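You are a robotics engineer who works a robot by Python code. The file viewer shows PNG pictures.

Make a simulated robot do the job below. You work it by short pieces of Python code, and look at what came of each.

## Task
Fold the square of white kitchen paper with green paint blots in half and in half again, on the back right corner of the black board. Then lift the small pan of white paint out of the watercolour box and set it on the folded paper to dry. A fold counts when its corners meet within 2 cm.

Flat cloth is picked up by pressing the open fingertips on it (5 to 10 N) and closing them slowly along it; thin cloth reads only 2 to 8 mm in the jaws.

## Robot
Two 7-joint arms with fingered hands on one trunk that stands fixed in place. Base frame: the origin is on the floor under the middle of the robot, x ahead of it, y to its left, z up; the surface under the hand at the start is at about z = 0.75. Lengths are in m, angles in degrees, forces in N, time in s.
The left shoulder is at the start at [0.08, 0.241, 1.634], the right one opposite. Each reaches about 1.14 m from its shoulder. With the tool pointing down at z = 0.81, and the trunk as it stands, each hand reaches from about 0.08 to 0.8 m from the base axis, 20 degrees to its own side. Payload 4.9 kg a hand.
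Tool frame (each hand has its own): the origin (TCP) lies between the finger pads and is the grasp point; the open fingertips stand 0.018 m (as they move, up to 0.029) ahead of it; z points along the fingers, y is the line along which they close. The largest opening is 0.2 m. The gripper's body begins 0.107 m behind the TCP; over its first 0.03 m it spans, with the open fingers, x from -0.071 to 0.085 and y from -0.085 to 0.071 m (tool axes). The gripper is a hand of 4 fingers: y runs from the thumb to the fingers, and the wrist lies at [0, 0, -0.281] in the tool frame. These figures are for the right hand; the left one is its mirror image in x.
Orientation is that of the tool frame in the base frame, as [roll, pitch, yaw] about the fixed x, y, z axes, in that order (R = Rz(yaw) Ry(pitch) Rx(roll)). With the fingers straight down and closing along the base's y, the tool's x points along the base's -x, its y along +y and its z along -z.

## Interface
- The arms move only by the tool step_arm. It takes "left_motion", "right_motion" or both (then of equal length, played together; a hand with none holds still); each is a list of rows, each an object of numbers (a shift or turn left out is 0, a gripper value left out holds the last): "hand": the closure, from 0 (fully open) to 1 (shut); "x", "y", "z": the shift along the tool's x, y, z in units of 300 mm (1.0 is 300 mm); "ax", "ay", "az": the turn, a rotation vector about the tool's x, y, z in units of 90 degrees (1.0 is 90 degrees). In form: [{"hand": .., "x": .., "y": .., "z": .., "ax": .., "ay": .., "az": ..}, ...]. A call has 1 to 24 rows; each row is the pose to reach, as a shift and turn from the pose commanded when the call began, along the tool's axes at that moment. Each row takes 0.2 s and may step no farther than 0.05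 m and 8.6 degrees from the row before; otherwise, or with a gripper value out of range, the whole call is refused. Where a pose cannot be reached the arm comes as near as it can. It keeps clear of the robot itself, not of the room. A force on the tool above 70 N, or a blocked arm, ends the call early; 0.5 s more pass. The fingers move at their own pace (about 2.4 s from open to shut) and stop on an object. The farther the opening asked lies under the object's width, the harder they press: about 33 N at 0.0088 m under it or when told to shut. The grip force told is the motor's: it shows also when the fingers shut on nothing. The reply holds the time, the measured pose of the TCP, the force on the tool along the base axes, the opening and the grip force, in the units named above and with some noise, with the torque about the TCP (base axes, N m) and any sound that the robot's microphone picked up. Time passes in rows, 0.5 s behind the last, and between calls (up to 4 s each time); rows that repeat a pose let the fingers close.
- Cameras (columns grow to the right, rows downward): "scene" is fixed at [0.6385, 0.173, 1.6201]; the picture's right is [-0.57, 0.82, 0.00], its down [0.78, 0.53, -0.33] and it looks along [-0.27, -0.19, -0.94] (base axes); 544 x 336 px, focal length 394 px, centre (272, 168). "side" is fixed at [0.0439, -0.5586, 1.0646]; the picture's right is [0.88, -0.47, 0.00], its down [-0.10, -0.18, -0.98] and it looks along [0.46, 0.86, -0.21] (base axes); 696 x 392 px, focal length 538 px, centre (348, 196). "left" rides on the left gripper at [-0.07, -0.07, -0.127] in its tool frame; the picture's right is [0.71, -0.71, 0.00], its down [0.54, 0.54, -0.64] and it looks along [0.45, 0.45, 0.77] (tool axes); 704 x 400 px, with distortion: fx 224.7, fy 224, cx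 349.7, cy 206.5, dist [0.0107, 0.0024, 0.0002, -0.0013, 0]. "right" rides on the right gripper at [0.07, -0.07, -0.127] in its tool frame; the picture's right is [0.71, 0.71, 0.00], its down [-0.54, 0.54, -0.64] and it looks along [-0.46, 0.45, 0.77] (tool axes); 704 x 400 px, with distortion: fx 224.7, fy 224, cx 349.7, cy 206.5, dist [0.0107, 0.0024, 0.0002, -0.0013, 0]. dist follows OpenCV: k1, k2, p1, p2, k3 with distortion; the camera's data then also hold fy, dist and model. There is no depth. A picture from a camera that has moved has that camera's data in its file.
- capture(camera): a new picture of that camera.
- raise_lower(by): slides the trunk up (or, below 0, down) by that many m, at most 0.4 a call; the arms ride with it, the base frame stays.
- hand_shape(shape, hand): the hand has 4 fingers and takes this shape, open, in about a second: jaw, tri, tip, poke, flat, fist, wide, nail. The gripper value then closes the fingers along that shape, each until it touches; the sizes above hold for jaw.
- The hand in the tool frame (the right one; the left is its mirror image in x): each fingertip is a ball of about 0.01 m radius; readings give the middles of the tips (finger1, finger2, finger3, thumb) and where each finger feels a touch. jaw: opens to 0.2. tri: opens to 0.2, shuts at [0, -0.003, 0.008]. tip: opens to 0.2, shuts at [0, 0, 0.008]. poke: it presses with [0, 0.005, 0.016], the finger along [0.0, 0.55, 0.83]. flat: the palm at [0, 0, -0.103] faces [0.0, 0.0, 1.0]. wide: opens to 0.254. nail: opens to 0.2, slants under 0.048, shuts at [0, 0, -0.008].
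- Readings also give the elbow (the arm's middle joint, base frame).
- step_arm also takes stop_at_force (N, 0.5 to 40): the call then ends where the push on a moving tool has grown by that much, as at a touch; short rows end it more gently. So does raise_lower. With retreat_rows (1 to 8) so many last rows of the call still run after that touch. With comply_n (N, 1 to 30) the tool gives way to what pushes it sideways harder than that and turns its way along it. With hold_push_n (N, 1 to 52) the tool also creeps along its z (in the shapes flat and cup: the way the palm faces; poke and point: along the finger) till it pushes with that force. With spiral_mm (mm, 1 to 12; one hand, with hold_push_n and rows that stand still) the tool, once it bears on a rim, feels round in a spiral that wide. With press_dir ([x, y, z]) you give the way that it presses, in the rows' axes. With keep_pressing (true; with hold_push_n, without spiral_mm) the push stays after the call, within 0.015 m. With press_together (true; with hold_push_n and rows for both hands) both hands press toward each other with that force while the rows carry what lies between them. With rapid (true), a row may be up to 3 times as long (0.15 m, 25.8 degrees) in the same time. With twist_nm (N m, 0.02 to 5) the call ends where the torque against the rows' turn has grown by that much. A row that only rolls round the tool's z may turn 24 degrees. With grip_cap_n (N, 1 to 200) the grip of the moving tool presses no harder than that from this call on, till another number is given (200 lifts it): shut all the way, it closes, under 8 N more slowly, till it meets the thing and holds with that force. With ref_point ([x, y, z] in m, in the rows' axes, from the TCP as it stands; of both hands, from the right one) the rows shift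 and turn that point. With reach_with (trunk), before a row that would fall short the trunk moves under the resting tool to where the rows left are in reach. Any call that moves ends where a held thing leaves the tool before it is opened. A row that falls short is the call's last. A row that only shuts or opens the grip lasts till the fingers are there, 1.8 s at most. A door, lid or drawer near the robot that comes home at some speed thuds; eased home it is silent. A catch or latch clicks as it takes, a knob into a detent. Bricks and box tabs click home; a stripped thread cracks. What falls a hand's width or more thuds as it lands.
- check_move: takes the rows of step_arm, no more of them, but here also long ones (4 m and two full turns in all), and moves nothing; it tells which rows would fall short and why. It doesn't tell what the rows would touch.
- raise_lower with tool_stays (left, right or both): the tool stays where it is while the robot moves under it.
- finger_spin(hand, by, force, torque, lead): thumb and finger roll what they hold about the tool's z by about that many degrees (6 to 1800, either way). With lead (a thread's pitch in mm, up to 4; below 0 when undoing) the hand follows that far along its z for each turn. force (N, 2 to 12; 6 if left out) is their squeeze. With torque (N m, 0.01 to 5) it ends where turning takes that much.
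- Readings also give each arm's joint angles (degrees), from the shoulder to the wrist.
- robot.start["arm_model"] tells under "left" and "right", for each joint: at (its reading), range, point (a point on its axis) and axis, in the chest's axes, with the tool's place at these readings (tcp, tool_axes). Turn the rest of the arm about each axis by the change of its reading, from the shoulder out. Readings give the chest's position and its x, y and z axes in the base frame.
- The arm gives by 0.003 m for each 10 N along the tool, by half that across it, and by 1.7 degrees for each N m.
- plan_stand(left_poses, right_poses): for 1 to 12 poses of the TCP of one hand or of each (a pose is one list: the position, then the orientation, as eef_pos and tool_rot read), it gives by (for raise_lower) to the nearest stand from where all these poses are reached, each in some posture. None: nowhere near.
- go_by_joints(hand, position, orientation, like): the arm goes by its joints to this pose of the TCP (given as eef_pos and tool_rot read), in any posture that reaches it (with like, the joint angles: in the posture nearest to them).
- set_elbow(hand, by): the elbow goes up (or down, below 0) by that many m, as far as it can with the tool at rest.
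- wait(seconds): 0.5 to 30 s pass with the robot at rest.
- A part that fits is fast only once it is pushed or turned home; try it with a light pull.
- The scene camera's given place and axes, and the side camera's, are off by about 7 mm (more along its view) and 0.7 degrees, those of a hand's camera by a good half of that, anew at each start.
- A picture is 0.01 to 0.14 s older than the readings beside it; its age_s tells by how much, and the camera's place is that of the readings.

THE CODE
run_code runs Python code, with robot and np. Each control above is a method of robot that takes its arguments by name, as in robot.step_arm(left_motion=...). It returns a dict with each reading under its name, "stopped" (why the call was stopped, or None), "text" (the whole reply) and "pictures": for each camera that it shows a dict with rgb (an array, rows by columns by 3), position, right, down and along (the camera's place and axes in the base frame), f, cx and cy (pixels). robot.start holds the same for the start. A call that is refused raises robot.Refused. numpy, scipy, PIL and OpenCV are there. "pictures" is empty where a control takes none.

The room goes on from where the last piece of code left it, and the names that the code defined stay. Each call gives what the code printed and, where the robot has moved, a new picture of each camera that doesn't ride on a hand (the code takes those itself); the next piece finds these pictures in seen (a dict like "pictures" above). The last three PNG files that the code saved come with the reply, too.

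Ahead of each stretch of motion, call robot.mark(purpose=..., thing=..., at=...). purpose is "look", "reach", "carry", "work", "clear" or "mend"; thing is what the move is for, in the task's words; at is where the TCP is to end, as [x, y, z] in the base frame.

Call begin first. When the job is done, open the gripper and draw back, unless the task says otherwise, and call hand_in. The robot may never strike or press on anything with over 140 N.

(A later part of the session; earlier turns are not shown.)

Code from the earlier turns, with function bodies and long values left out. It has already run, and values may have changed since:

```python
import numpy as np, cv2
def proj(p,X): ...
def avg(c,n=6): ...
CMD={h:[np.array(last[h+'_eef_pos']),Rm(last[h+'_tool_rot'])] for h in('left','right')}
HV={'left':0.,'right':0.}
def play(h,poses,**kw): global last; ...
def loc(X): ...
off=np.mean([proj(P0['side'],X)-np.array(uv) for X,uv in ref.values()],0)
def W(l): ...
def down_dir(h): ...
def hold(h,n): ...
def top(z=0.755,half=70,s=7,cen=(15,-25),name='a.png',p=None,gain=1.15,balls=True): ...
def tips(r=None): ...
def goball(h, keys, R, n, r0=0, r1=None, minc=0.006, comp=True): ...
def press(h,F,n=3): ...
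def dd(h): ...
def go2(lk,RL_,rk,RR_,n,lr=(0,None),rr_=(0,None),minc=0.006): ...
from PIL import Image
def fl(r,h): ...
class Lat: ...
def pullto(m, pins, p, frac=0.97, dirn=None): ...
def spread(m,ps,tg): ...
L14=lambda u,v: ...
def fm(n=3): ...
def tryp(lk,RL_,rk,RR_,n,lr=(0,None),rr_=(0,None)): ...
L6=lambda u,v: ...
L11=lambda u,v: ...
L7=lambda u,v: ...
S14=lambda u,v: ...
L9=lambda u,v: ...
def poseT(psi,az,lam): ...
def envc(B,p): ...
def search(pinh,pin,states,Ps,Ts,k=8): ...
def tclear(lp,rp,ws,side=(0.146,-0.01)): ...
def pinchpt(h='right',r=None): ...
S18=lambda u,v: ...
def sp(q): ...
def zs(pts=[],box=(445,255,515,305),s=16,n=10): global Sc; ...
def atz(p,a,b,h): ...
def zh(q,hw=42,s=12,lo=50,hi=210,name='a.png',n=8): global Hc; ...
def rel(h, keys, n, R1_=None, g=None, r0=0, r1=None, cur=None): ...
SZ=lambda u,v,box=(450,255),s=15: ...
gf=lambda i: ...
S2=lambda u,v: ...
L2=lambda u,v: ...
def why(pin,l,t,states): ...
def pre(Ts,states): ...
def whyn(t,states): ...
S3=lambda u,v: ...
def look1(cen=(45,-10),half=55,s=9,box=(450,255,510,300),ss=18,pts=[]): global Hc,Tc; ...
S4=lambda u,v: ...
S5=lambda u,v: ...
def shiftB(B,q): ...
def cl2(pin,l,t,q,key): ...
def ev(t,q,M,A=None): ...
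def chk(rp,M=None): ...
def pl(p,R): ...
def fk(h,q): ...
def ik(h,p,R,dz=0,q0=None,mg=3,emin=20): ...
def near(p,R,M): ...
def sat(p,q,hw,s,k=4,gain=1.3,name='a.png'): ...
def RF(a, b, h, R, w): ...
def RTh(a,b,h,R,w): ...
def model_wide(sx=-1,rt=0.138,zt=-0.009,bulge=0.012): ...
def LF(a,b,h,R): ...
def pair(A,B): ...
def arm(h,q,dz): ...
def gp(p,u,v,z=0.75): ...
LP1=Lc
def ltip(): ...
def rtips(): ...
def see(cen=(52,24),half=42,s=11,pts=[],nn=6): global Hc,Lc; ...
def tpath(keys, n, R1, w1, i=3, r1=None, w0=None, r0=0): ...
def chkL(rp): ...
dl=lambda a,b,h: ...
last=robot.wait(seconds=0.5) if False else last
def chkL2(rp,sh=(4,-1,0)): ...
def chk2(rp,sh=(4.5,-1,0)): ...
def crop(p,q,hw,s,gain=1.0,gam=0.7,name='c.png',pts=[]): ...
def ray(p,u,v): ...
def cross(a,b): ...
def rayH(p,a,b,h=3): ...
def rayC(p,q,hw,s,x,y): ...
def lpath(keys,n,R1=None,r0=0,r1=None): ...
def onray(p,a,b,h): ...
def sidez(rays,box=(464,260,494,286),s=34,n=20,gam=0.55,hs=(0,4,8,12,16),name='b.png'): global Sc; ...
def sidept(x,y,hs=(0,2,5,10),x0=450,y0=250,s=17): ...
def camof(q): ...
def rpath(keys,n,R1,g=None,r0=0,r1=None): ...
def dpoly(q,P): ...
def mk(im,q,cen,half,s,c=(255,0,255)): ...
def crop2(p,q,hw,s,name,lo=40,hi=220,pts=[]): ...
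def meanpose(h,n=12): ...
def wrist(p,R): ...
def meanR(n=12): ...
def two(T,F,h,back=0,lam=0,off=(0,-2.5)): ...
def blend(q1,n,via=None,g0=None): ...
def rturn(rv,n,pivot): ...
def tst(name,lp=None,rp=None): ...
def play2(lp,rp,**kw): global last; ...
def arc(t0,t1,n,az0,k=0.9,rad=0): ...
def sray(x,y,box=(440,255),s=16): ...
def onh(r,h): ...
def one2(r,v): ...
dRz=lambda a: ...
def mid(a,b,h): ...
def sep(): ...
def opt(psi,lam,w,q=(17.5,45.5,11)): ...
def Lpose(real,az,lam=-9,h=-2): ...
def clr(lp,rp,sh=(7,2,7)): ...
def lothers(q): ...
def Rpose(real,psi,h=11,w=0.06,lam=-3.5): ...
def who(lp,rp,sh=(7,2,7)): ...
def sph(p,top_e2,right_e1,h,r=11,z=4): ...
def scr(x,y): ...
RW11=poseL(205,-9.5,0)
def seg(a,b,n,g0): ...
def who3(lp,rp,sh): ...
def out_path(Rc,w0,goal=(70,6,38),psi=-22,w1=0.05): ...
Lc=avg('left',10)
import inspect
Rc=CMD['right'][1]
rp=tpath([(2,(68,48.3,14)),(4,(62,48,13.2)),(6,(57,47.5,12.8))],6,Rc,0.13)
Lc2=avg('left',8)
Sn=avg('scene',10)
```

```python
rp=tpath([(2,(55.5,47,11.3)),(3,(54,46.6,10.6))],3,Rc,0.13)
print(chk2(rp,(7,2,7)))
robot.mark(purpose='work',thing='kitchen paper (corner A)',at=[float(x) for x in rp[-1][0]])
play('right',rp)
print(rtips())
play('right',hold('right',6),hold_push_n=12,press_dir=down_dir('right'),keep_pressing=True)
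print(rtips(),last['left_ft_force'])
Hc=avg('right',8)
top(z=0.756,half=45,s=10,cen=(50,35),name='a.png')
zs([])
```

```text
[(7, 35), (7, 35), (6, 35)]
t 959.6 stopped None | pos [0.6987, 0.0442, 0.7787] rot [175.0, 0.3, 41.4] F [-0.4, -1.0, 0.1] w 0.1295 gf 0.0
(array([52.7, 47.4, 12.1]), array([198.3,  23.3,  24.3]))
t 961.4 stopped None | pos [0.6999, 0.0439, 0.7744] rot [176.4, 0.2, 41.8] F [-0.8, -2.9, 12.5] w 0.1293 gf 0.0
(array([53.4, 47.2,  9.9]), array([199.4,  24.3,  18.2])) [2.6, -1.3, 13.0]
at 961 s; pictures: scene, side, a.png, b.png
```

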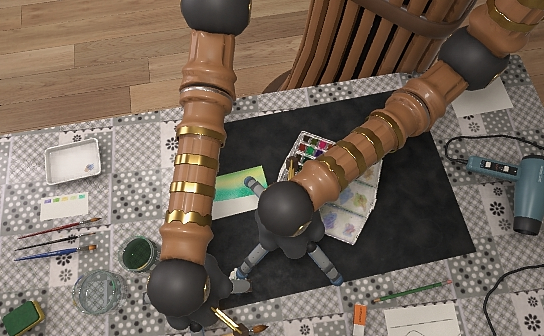

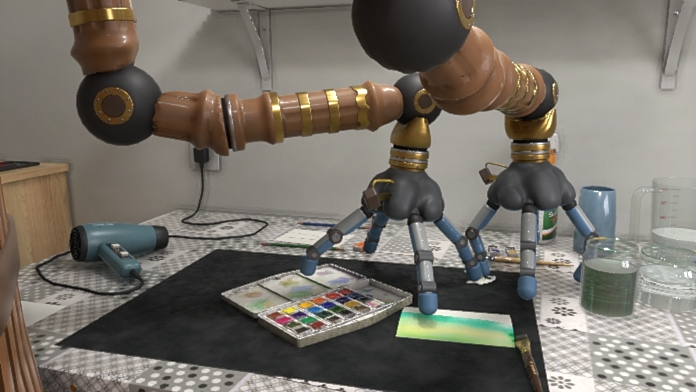

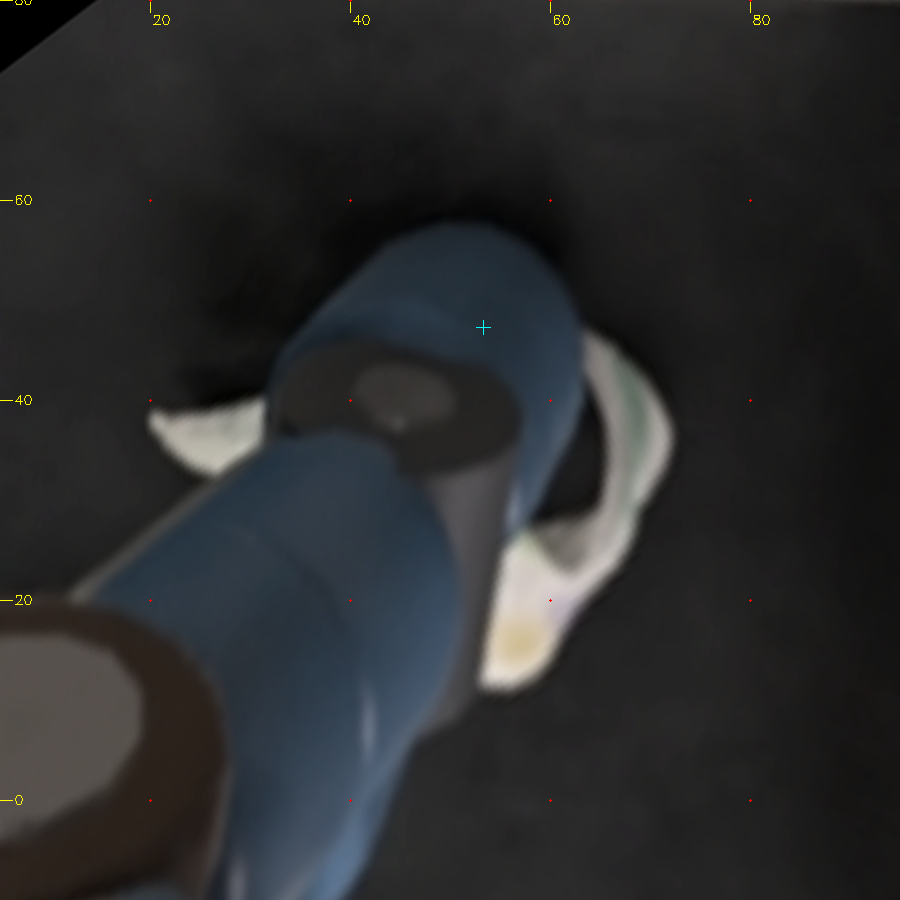

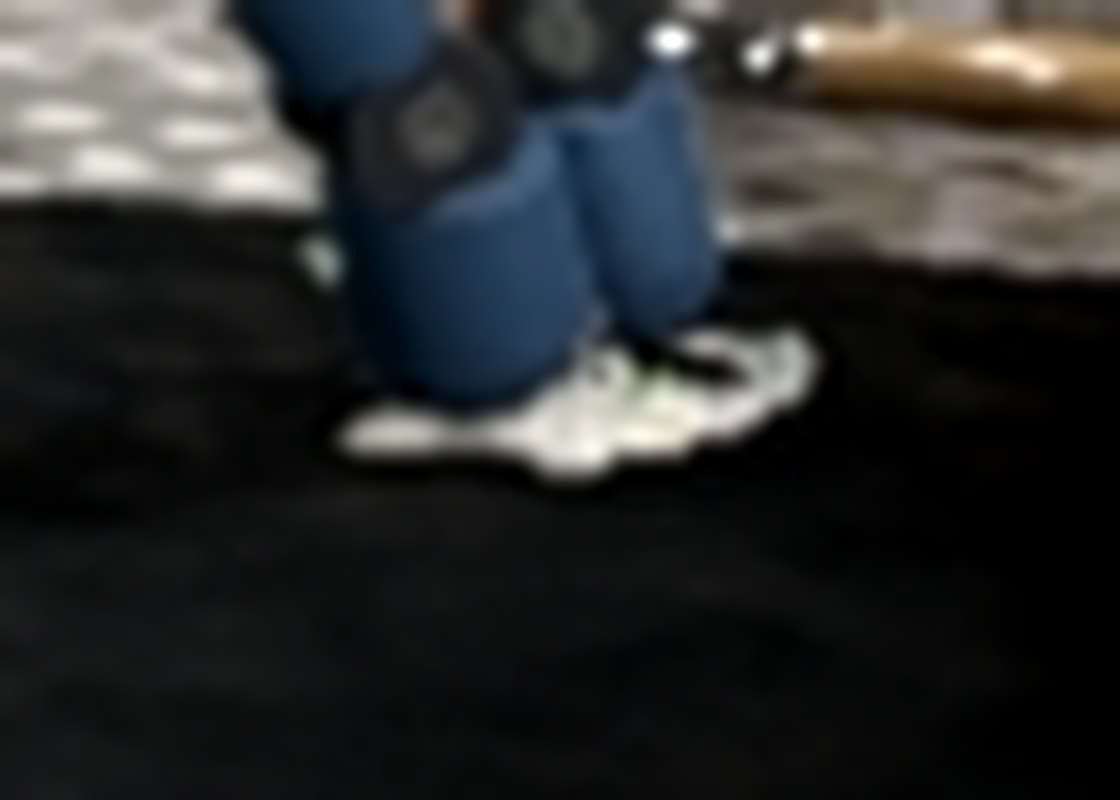

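```python
rp=out_path(Rc,0.13,goal=(78,10,34),psi=-14,w1=0.06)
print(chk2(rp,(7,2,7)));tst('o',rp=rp)
```

```text
[(6, 34), (6, 34), (6, 34), (6, 34), (7, 34), (7, 33), (6, 30), (5, 28), (4, 26), (3, 25), (3, 25), (5, 25), (6, 19), (8, 14), (8, 14), (8, 14)]
o | ['every row is in reach']
at 961 s; pictures: scene, side
```

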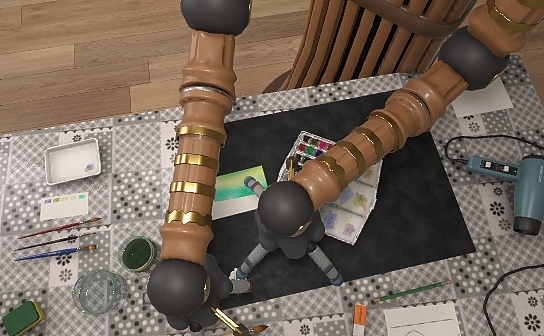

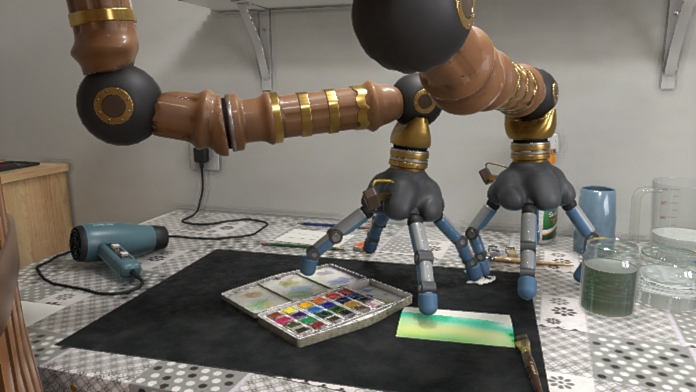

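```python
rp=out_path(Rc,0.13,goal=(84,18,34),psi=-12,w1=0.08)
c=chk2(rp,(7,2,7));print(c)
if min(x[0] for x in c)>=5 and min(x[1] for x in c)>=10:
    robot.mark(purpose='clear',thing='kitchen paper',at=[float(x) for x in rp[-1][0]])
    play('right',rp)
    print(rtips())
    Hc=avg('right',8);print(loc(np.array(Hc['position'])))
    top(z=0.756,half=45,s=10,cen=(50,35),name='a.png')
    zs([])
    crop2(Hc,(48,40,4),50,9,'c.png')
```

```text
[(6, 34), (6, 34), (6, 34), (6, 34), (7, 34), (7, 33), (7, 31), (7, 28), (7, 25), (7, 22), (8, 20), (10, 18), (12, 13), (13, 9), (13, 9), (13, 9)]
at 961 s; pictures: none, as the robot has not moved
```

```python
rp=out_path(Rc,0.13,goal=(82,18,35),psi=-12,w1=0.06)
c=chk2(rp,(7,2,7));print(c)
if min(x[0] for x in c)>=5 and min(x[1] for x in c)>=10:
    robot.mark(purpose='clear',thing='kitchen paper',at=[float(x) for x in rp[-1][0]])
    play('right',rp)
    print(rtips())
    Hc=avg('right',8);print(loc(np.array(Hc['position'])))
    top(z=0.756,half=45,s=10,cen=(50,35),name='a.png')
    zs([])
    crop2(Hc,(48,40,4),50,9,'c.png')
```

```text
[(6, 34), (6, 34), (6, 34), (6, 34), (7, 34), (7, 33), (7, 32), (7, 30), (7, 29), (7, 29), (8, 30), (9, 31), (11, 26), (12, 23), (12, 23), (12, 23)]
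t 965.0 stopped None | pos [0.6771, 0.0283, 0.7991] rot [175.9, -0.2, 38.3] F [-0.1, -0.6, 0.7] w 0.0592 gf 0.1
(array([81.1, 17.9, 36. ]), array([156.2,   0.1,  42.5]))
[ 57.4183  92.2851 168.6   ]
at 969 s; pictures: scene, side, a.png, b.png, c.png
```

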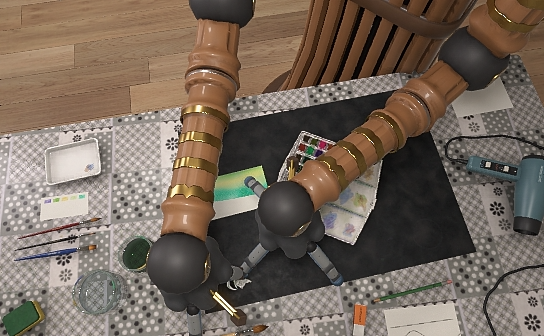

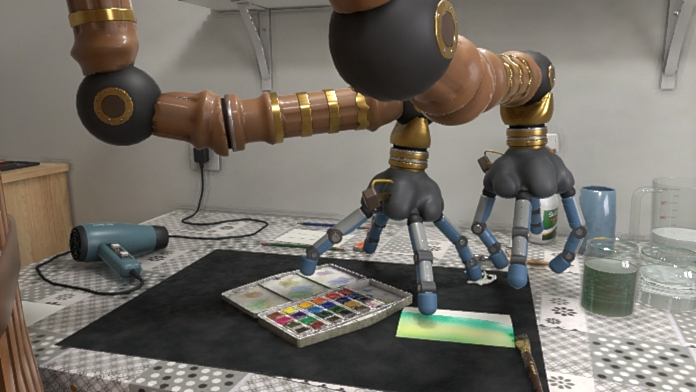

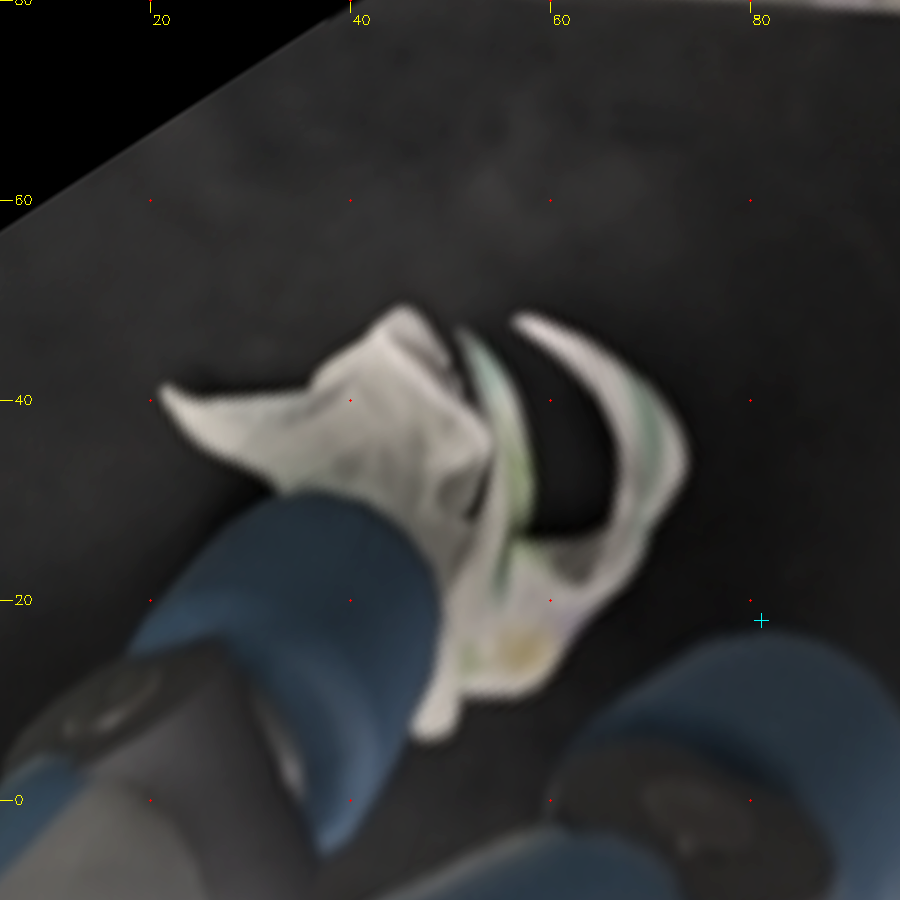

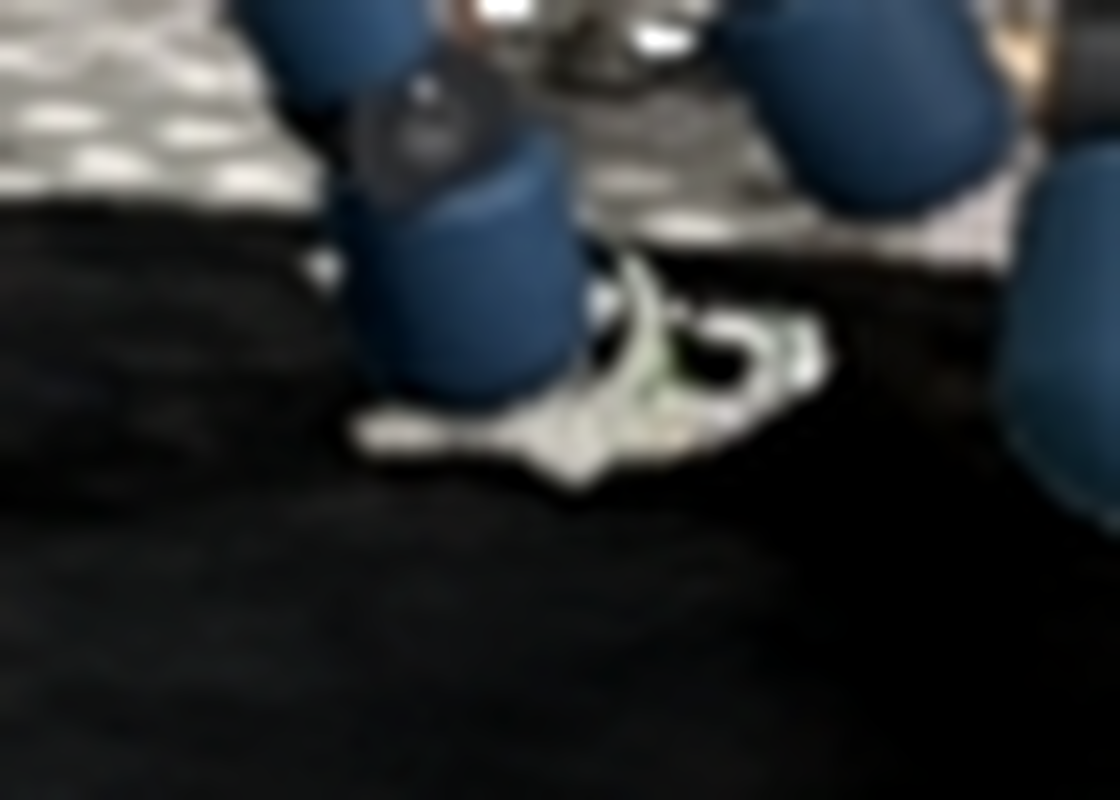

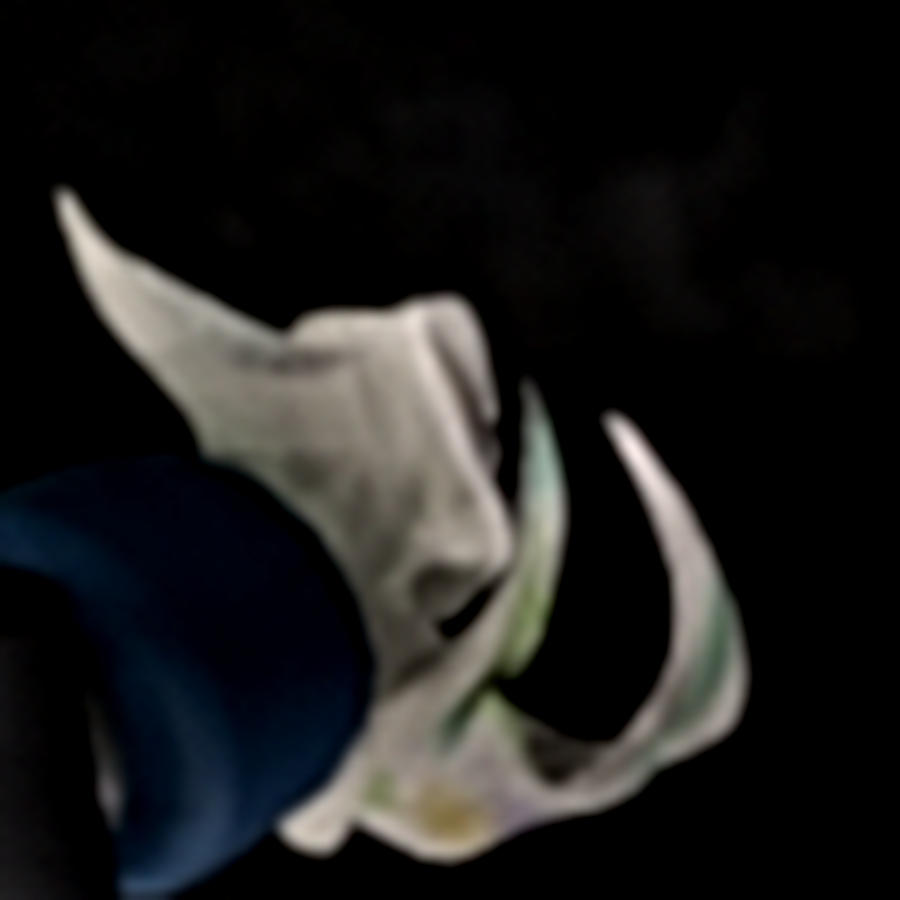

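```python
Hpin=Hc
LA=avg('left',16);print(loc(np.array(LA['position'])),LA['position'])
Image.fromarray(LA['rgb']).resize((1408,800),Image.LANCZOS).save('a.png')
u,v=proj(LA,np.array([0.406,0.057,0.762]));print(u,v)
u,v=int(u),int(v)
im=cv2.resize(LA['rgb'][max(v-50,0):v+50,u-60:u+60],None,fx=9,fy=9,interpolation=cv2.INTER_LANCZOS4)
Image.fromarray(im).save('b.png')
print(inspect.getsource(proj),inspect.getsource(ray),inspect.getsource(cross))
```

```text
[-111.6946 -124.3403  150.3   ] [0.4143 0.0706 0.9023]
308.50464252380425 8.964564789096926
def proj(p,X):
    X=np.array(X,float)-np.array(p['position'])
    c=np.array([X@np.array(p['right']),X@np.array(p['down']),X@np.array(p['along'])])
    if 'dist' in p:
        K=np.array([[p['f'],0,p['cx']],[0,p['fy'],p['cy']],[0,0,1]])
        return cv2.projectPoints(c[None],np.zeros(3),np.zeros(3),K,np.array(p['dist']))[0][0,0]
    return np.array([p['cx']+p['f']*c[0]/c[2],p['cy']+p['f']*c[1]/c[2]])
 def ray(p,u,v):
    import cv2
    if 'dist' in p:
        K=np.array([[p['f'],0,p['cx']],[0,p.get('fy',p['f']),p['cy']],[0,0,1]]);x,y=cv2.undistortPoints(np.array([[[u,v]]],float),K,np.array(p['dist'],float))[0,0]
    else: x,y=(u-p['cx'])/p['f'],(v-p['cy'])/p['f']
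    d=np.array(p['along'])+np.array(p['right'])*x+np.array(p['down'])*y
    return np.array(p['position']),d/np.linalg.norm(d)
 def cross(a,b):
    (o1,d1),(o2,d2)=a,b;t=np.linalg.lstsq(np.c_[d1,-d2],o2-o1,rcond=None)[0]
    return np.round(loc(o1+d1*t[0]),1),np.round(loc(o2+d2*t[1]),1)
at 969 s; pictures: a.png, b.png
```

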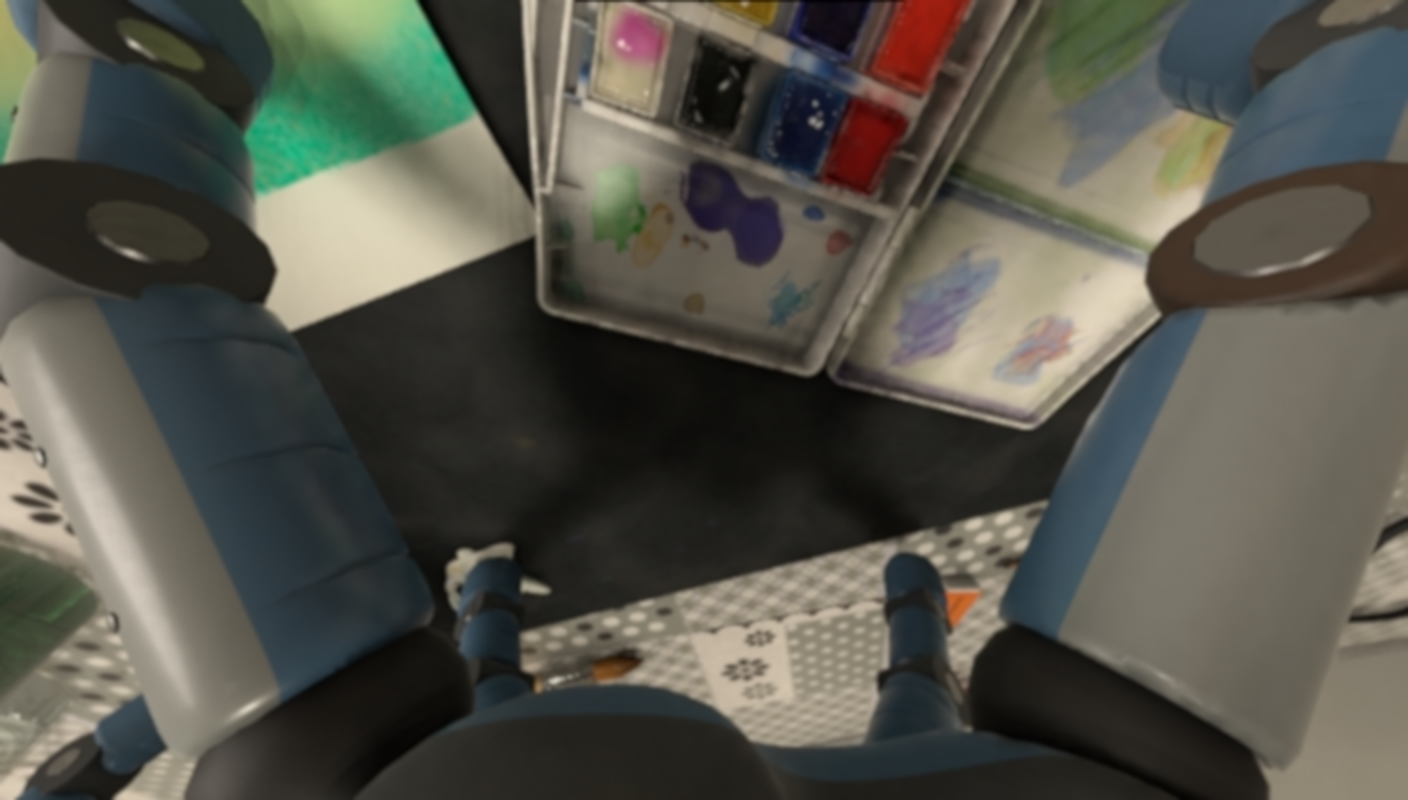

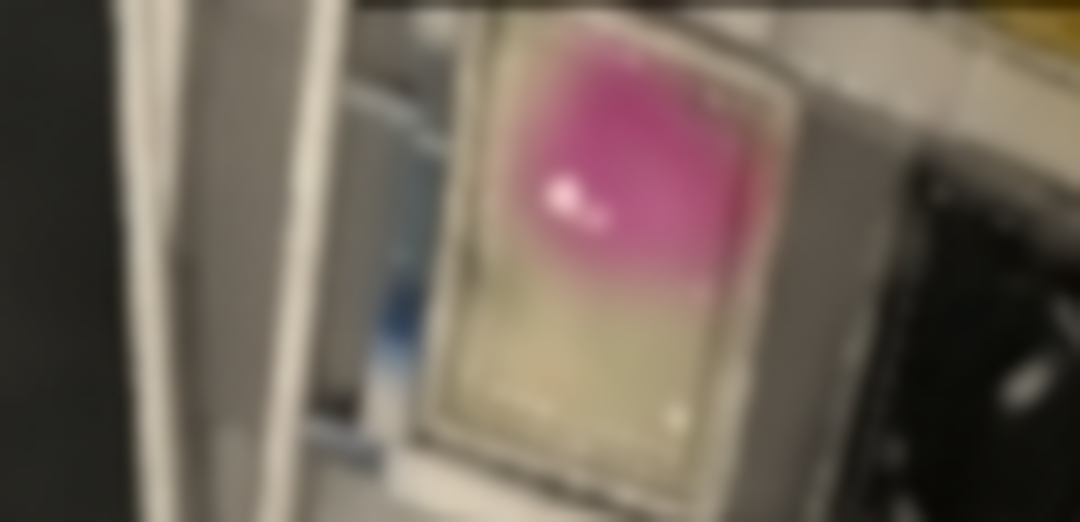

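```python
p0,R0=CMD['left'];print(loc(p0+R0@np.array([0,0.137,-0.009])))
x,y=30.2,18.5
lp=lpath([(2,(x+1,y,3)),(4,(x+2,y+1,13)),(6,(x+1,y,25)),(10,(-14,2,40))],11,RW11)
cur=(CMD['right'][0],CMD['right'][1],HV['right'])
print([clr(q,cur) for q in lp]);tst('l',lp=lp)
robot.mark(purpose='clear',thing='kitchen paper',at=[float(v) for v in lp[-1][0]])
play('left',lp)
Hc=avg('right',10);print(loc(np.array(Hc['position'])))
top(z=0.756,half=45,s=10,cen=(50,35),name='a.png')
zs([])
crop2(Hc,(48,32,4),55,9,'c.png')
LB=avg('left',16)
```

```text
[30.2 18.5 -3. ]
[(16, 23), (14, 23), (12, 23), (10, 23), (8, 23), (7, 23), (10, 23), (18, 23), (32, 23), (49, 23), (49, 23)]
l | ['every row is in reach']
t 971.8 stopped None | pos [0.4379, 0.1402, 0.8047] rot [-170.0, 0.0, 75.7] F [-0.7, 0.9, 0.1] w 0.253 gf 0.2
[ 56.629   94.3532 167.5   ]
at 972 s; pictures: scene, side, a.png, b.png, c.png
```

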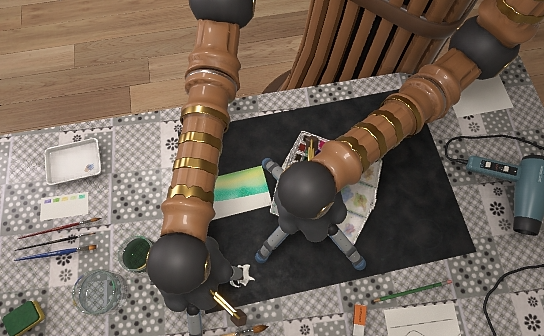

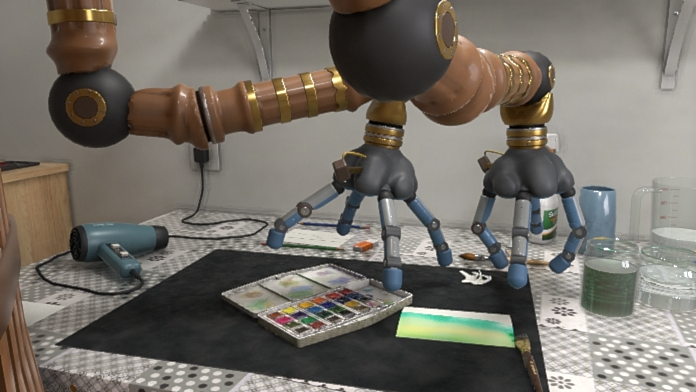

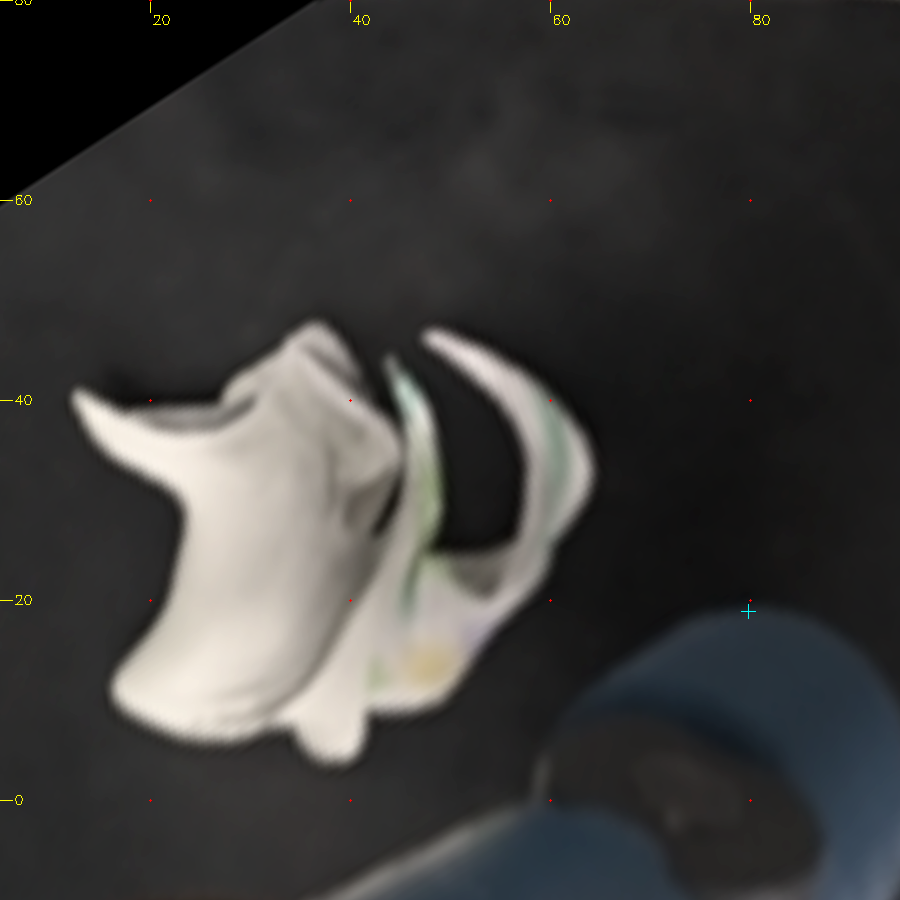

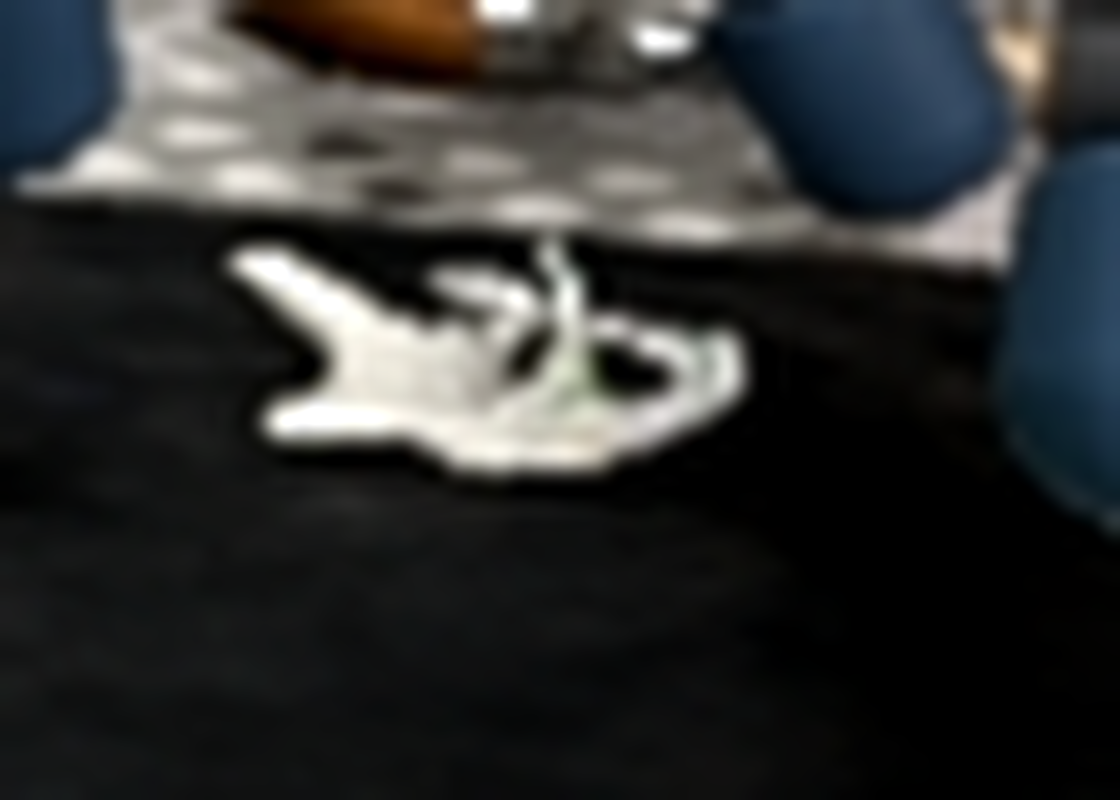

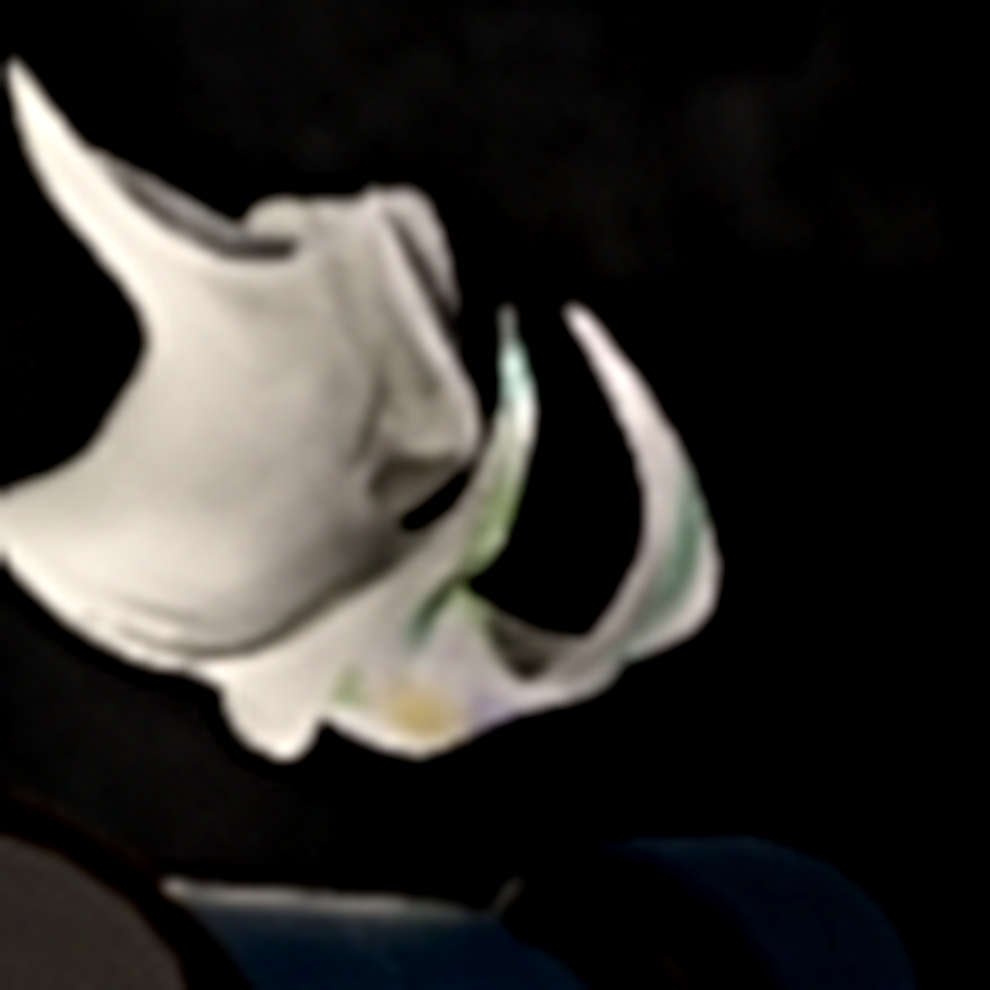

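```python
P={}
for nm,(ap,sp) in {'A':((33.5,46),(432,275)),'C':((44,44.5),(548,240)),'D':((47.3,46.5),(595,322)),'v1':((12.3,41.2),(228,262))}.items():
    o=np.array(Hc['position']);d=W((ap[0],ap[1],4))-o;d/=np.linalg.norm(d)
    P[nm]=cross((o,d),sray(sp[0],sp[1],box=(445,255)));print(nm,P[nm])
b1=np.array([np.cos(np.radians(13.4)),np.sin(np.radians(13.4)),0]);b2=np.array([-b1[1],b1[0],0]);PC=np.array([0.406,0.057,0.752])
def BW(a,b,h): return PC+b1*a/1000+b2*b/1000+np.array([0,0,h/1000])
def bl(X): d=np.array(X)-PC;return np.array([d@b1,d@b2,d[2]])*1000
def brect(p,h=10,half=30,s=14,cen=(0,0),gain=1.0,step=10,grid=True):
    # picture: right = +b1, up = +b2
    n=int(2*half*s);a=(np.arange(n)+.5)/s-half
    aa,bb=np.meshgrid(a+cen[0],-a+cen[1])
    X=PC+aa[...,None]*b1/1000+bb[...,None]*b2/1000+np.array([0,0,h/1000])-np.array(p['position'])
    c=np.stack([X@p['right'],X@p['down'],X@p['along']],-1); x=c[...,0]/c[...,2];y=c[...,1]/c[...,2]
    if 'dist' in p:
        k1,k2,p1,p2,k3=p['dist'];r2=x*x+y*y;f=1+k1*r2+k2*r2*r2
        x,y=x*f+2*p1*x*y+p2*(r2+2*x*x),y*f+p1*(r2+2*y*y)+2*p2*x*y
    u=p['cx']+p['f']*x-.5;v=p['cy']+p.get('fy',p['f'])*y-.5
    im=cv2.remap(p['rgb'],u.astype(np.float32),v.astype(np.float32),cv2.INTER_LANCZOS4)
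    im=np.clip(im*gain,0,255).astype(np.uint8)
    if grid:
      for t in range(-300,301,step):
        i=int((t-cen[0]+half)*s);j=int((half-(t-cen[1]))*s)
        if 0<=i<n: cv2.line(im,(i,0),(i,12),(255,255,0),1);cv2.putText(im,str(t),(i+2,24),0,0.45,(255,255,0),1)
        if 0<=j<n: cv2.line(im,(0,j),(12,j),(255,255,0),1);cv2.putText(im,str(t),(14,j+4),0,0.45,(255,255,0),1)
        for t2 in range(-300,301,step):
            j2=int((half-(t2-cen[1]))*s)
            if 0<=i<n and 0<=j2<n: cv2.circle(im,(i,j2),1,(255,0,0),-1)
    return im
print(bl(LA['position']),bl(LB['position']))
Image.fromarray(brect(LA,10,30,15,(3,3),1.15)).save('a.png')
Image.fromarray(brect(LB,10,30,15,(3,3),1.15)).save('b.png')
Image.fromarray(LB['rgb']).resize((1408,800),Image.LANCZOS).save('c.png')
```

```text
A (array([33.7, 46.4,  5.4]), array([33.2, 46.4,  5.4]))
C (array([44.5, 46.4, 10.2]), array([45. , 46.4, 10.2]))
D (array([47.2, 45.8,  1.8]), array([50.2, 45.6,  1.7]))
v1 (array([13. , 42.1,  6.6]), array([11.9, 42.2,  6.9]))
[ 11.2258  11.3062 150.3   ] [-22.3979  33.7084 189.3   ]
at 972 s; pictures: a.png, b.png, c.png
```

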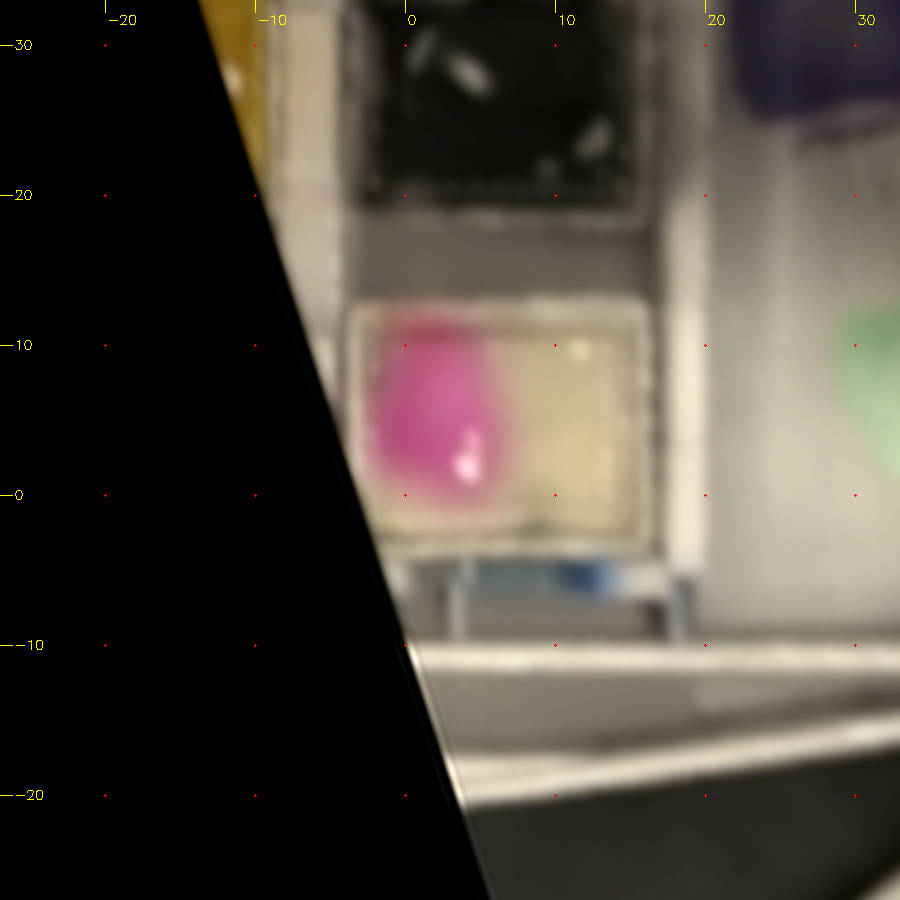

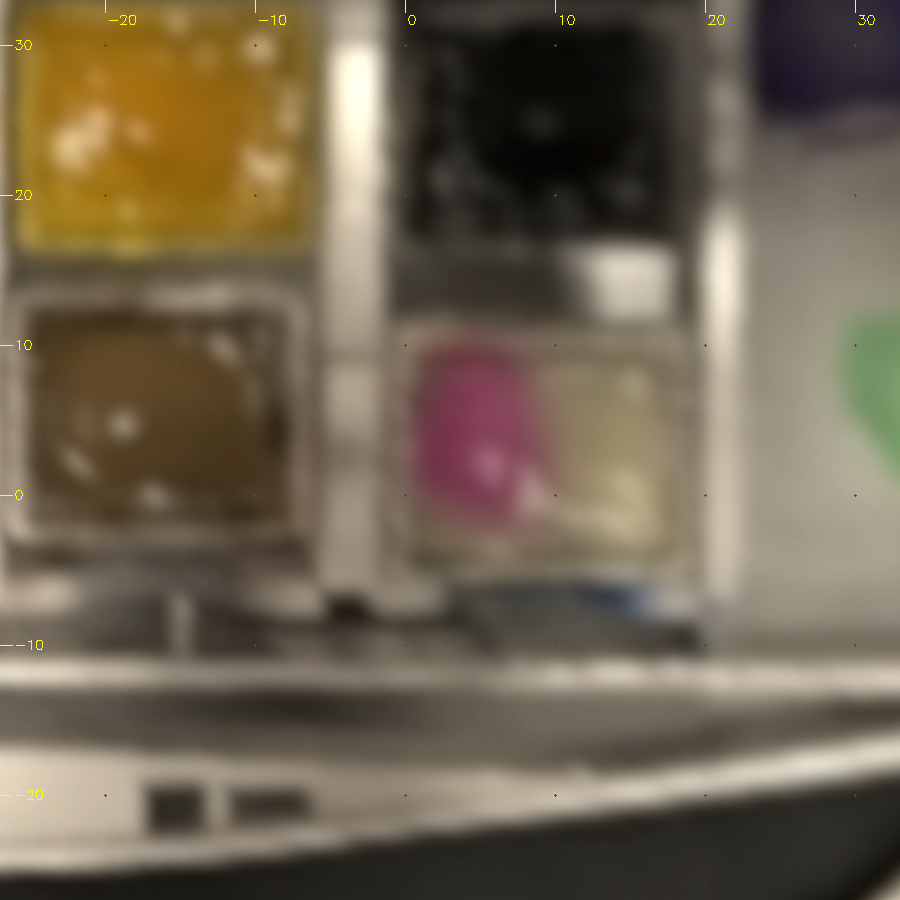

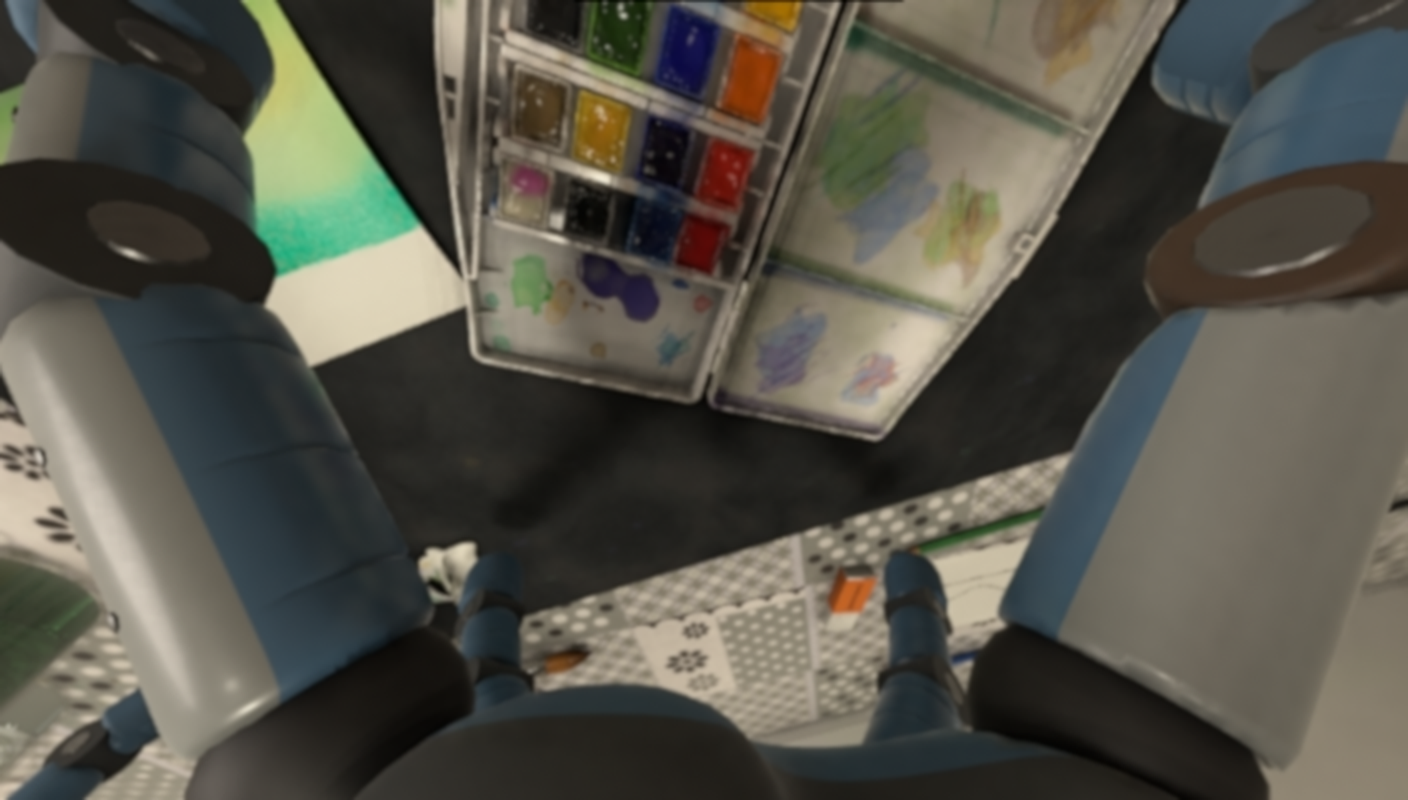

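```python
def avg(c,n=6):
    ps=[robot.capture(camera=c)['pictures'][c] for i in range(n)]
    p=dict(ps[-1]); p['rgb']=np.mean([q['rgb'] for q in ps],0).round().astype(np.uint8)
    p['f32']=np.mean([q['rgb'] for q in ps],0).astype(np.float32)
    p['sd']=np.std([q['position'] for q in ps],0)
    p['position']=np.mean([q['position'] for q in ps],0)
    M=np.mean([np.c_[q['right'],q['down'],q['along']] for q in ps],0);U,S,Vt=np.linalg.svd(M);M=U@Vt
    p['right'],p['down'],p['along']=M[:,0],M[:,1],M[:,2]
    return p
LB=avg('left',24);print(LB['sd'],bl(LB['position']))
for n in ['Lc','LP1']:
    print(n,bl(globals()[n]['position']))
Sc=avg('side',24)
u,v=np.array(proj(Sc,BW(7,4,10)))-off;print(u,v,off,bl(Sc['position']))
u,v=int(u),int(v)
im=cv2.resize(Sc['f32'][v-22:v+22,u-36:u+36],None,fx=16,fy=16,interpolation=cv2.INTER_LANCZOS4)
Image.fromarray(np.clip(im*1.1,0,255).astype(np.uint8)).save('a.png')
Image.fromarray(brect(Lc,10,30,15,(3,3),1.15)).save('b.png')
Image.fromarray(brect(LP1,10,30,15,(3,3),1.15)).save('c.png')
```

```text
[0. 0. 0.] [-22.3979  33.7084 189.3   ]
Lc [-23.6617  40.4857 188.8   ]
LP1 [ 14.734   57.9634 208.4   ]
372.69531388458586 303.4207438113107 [-2.2872 -3.7751] [-494.9062 -514.9249  312.6   ]
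at 972 s; pictures: a.png, b.png, c.png
```

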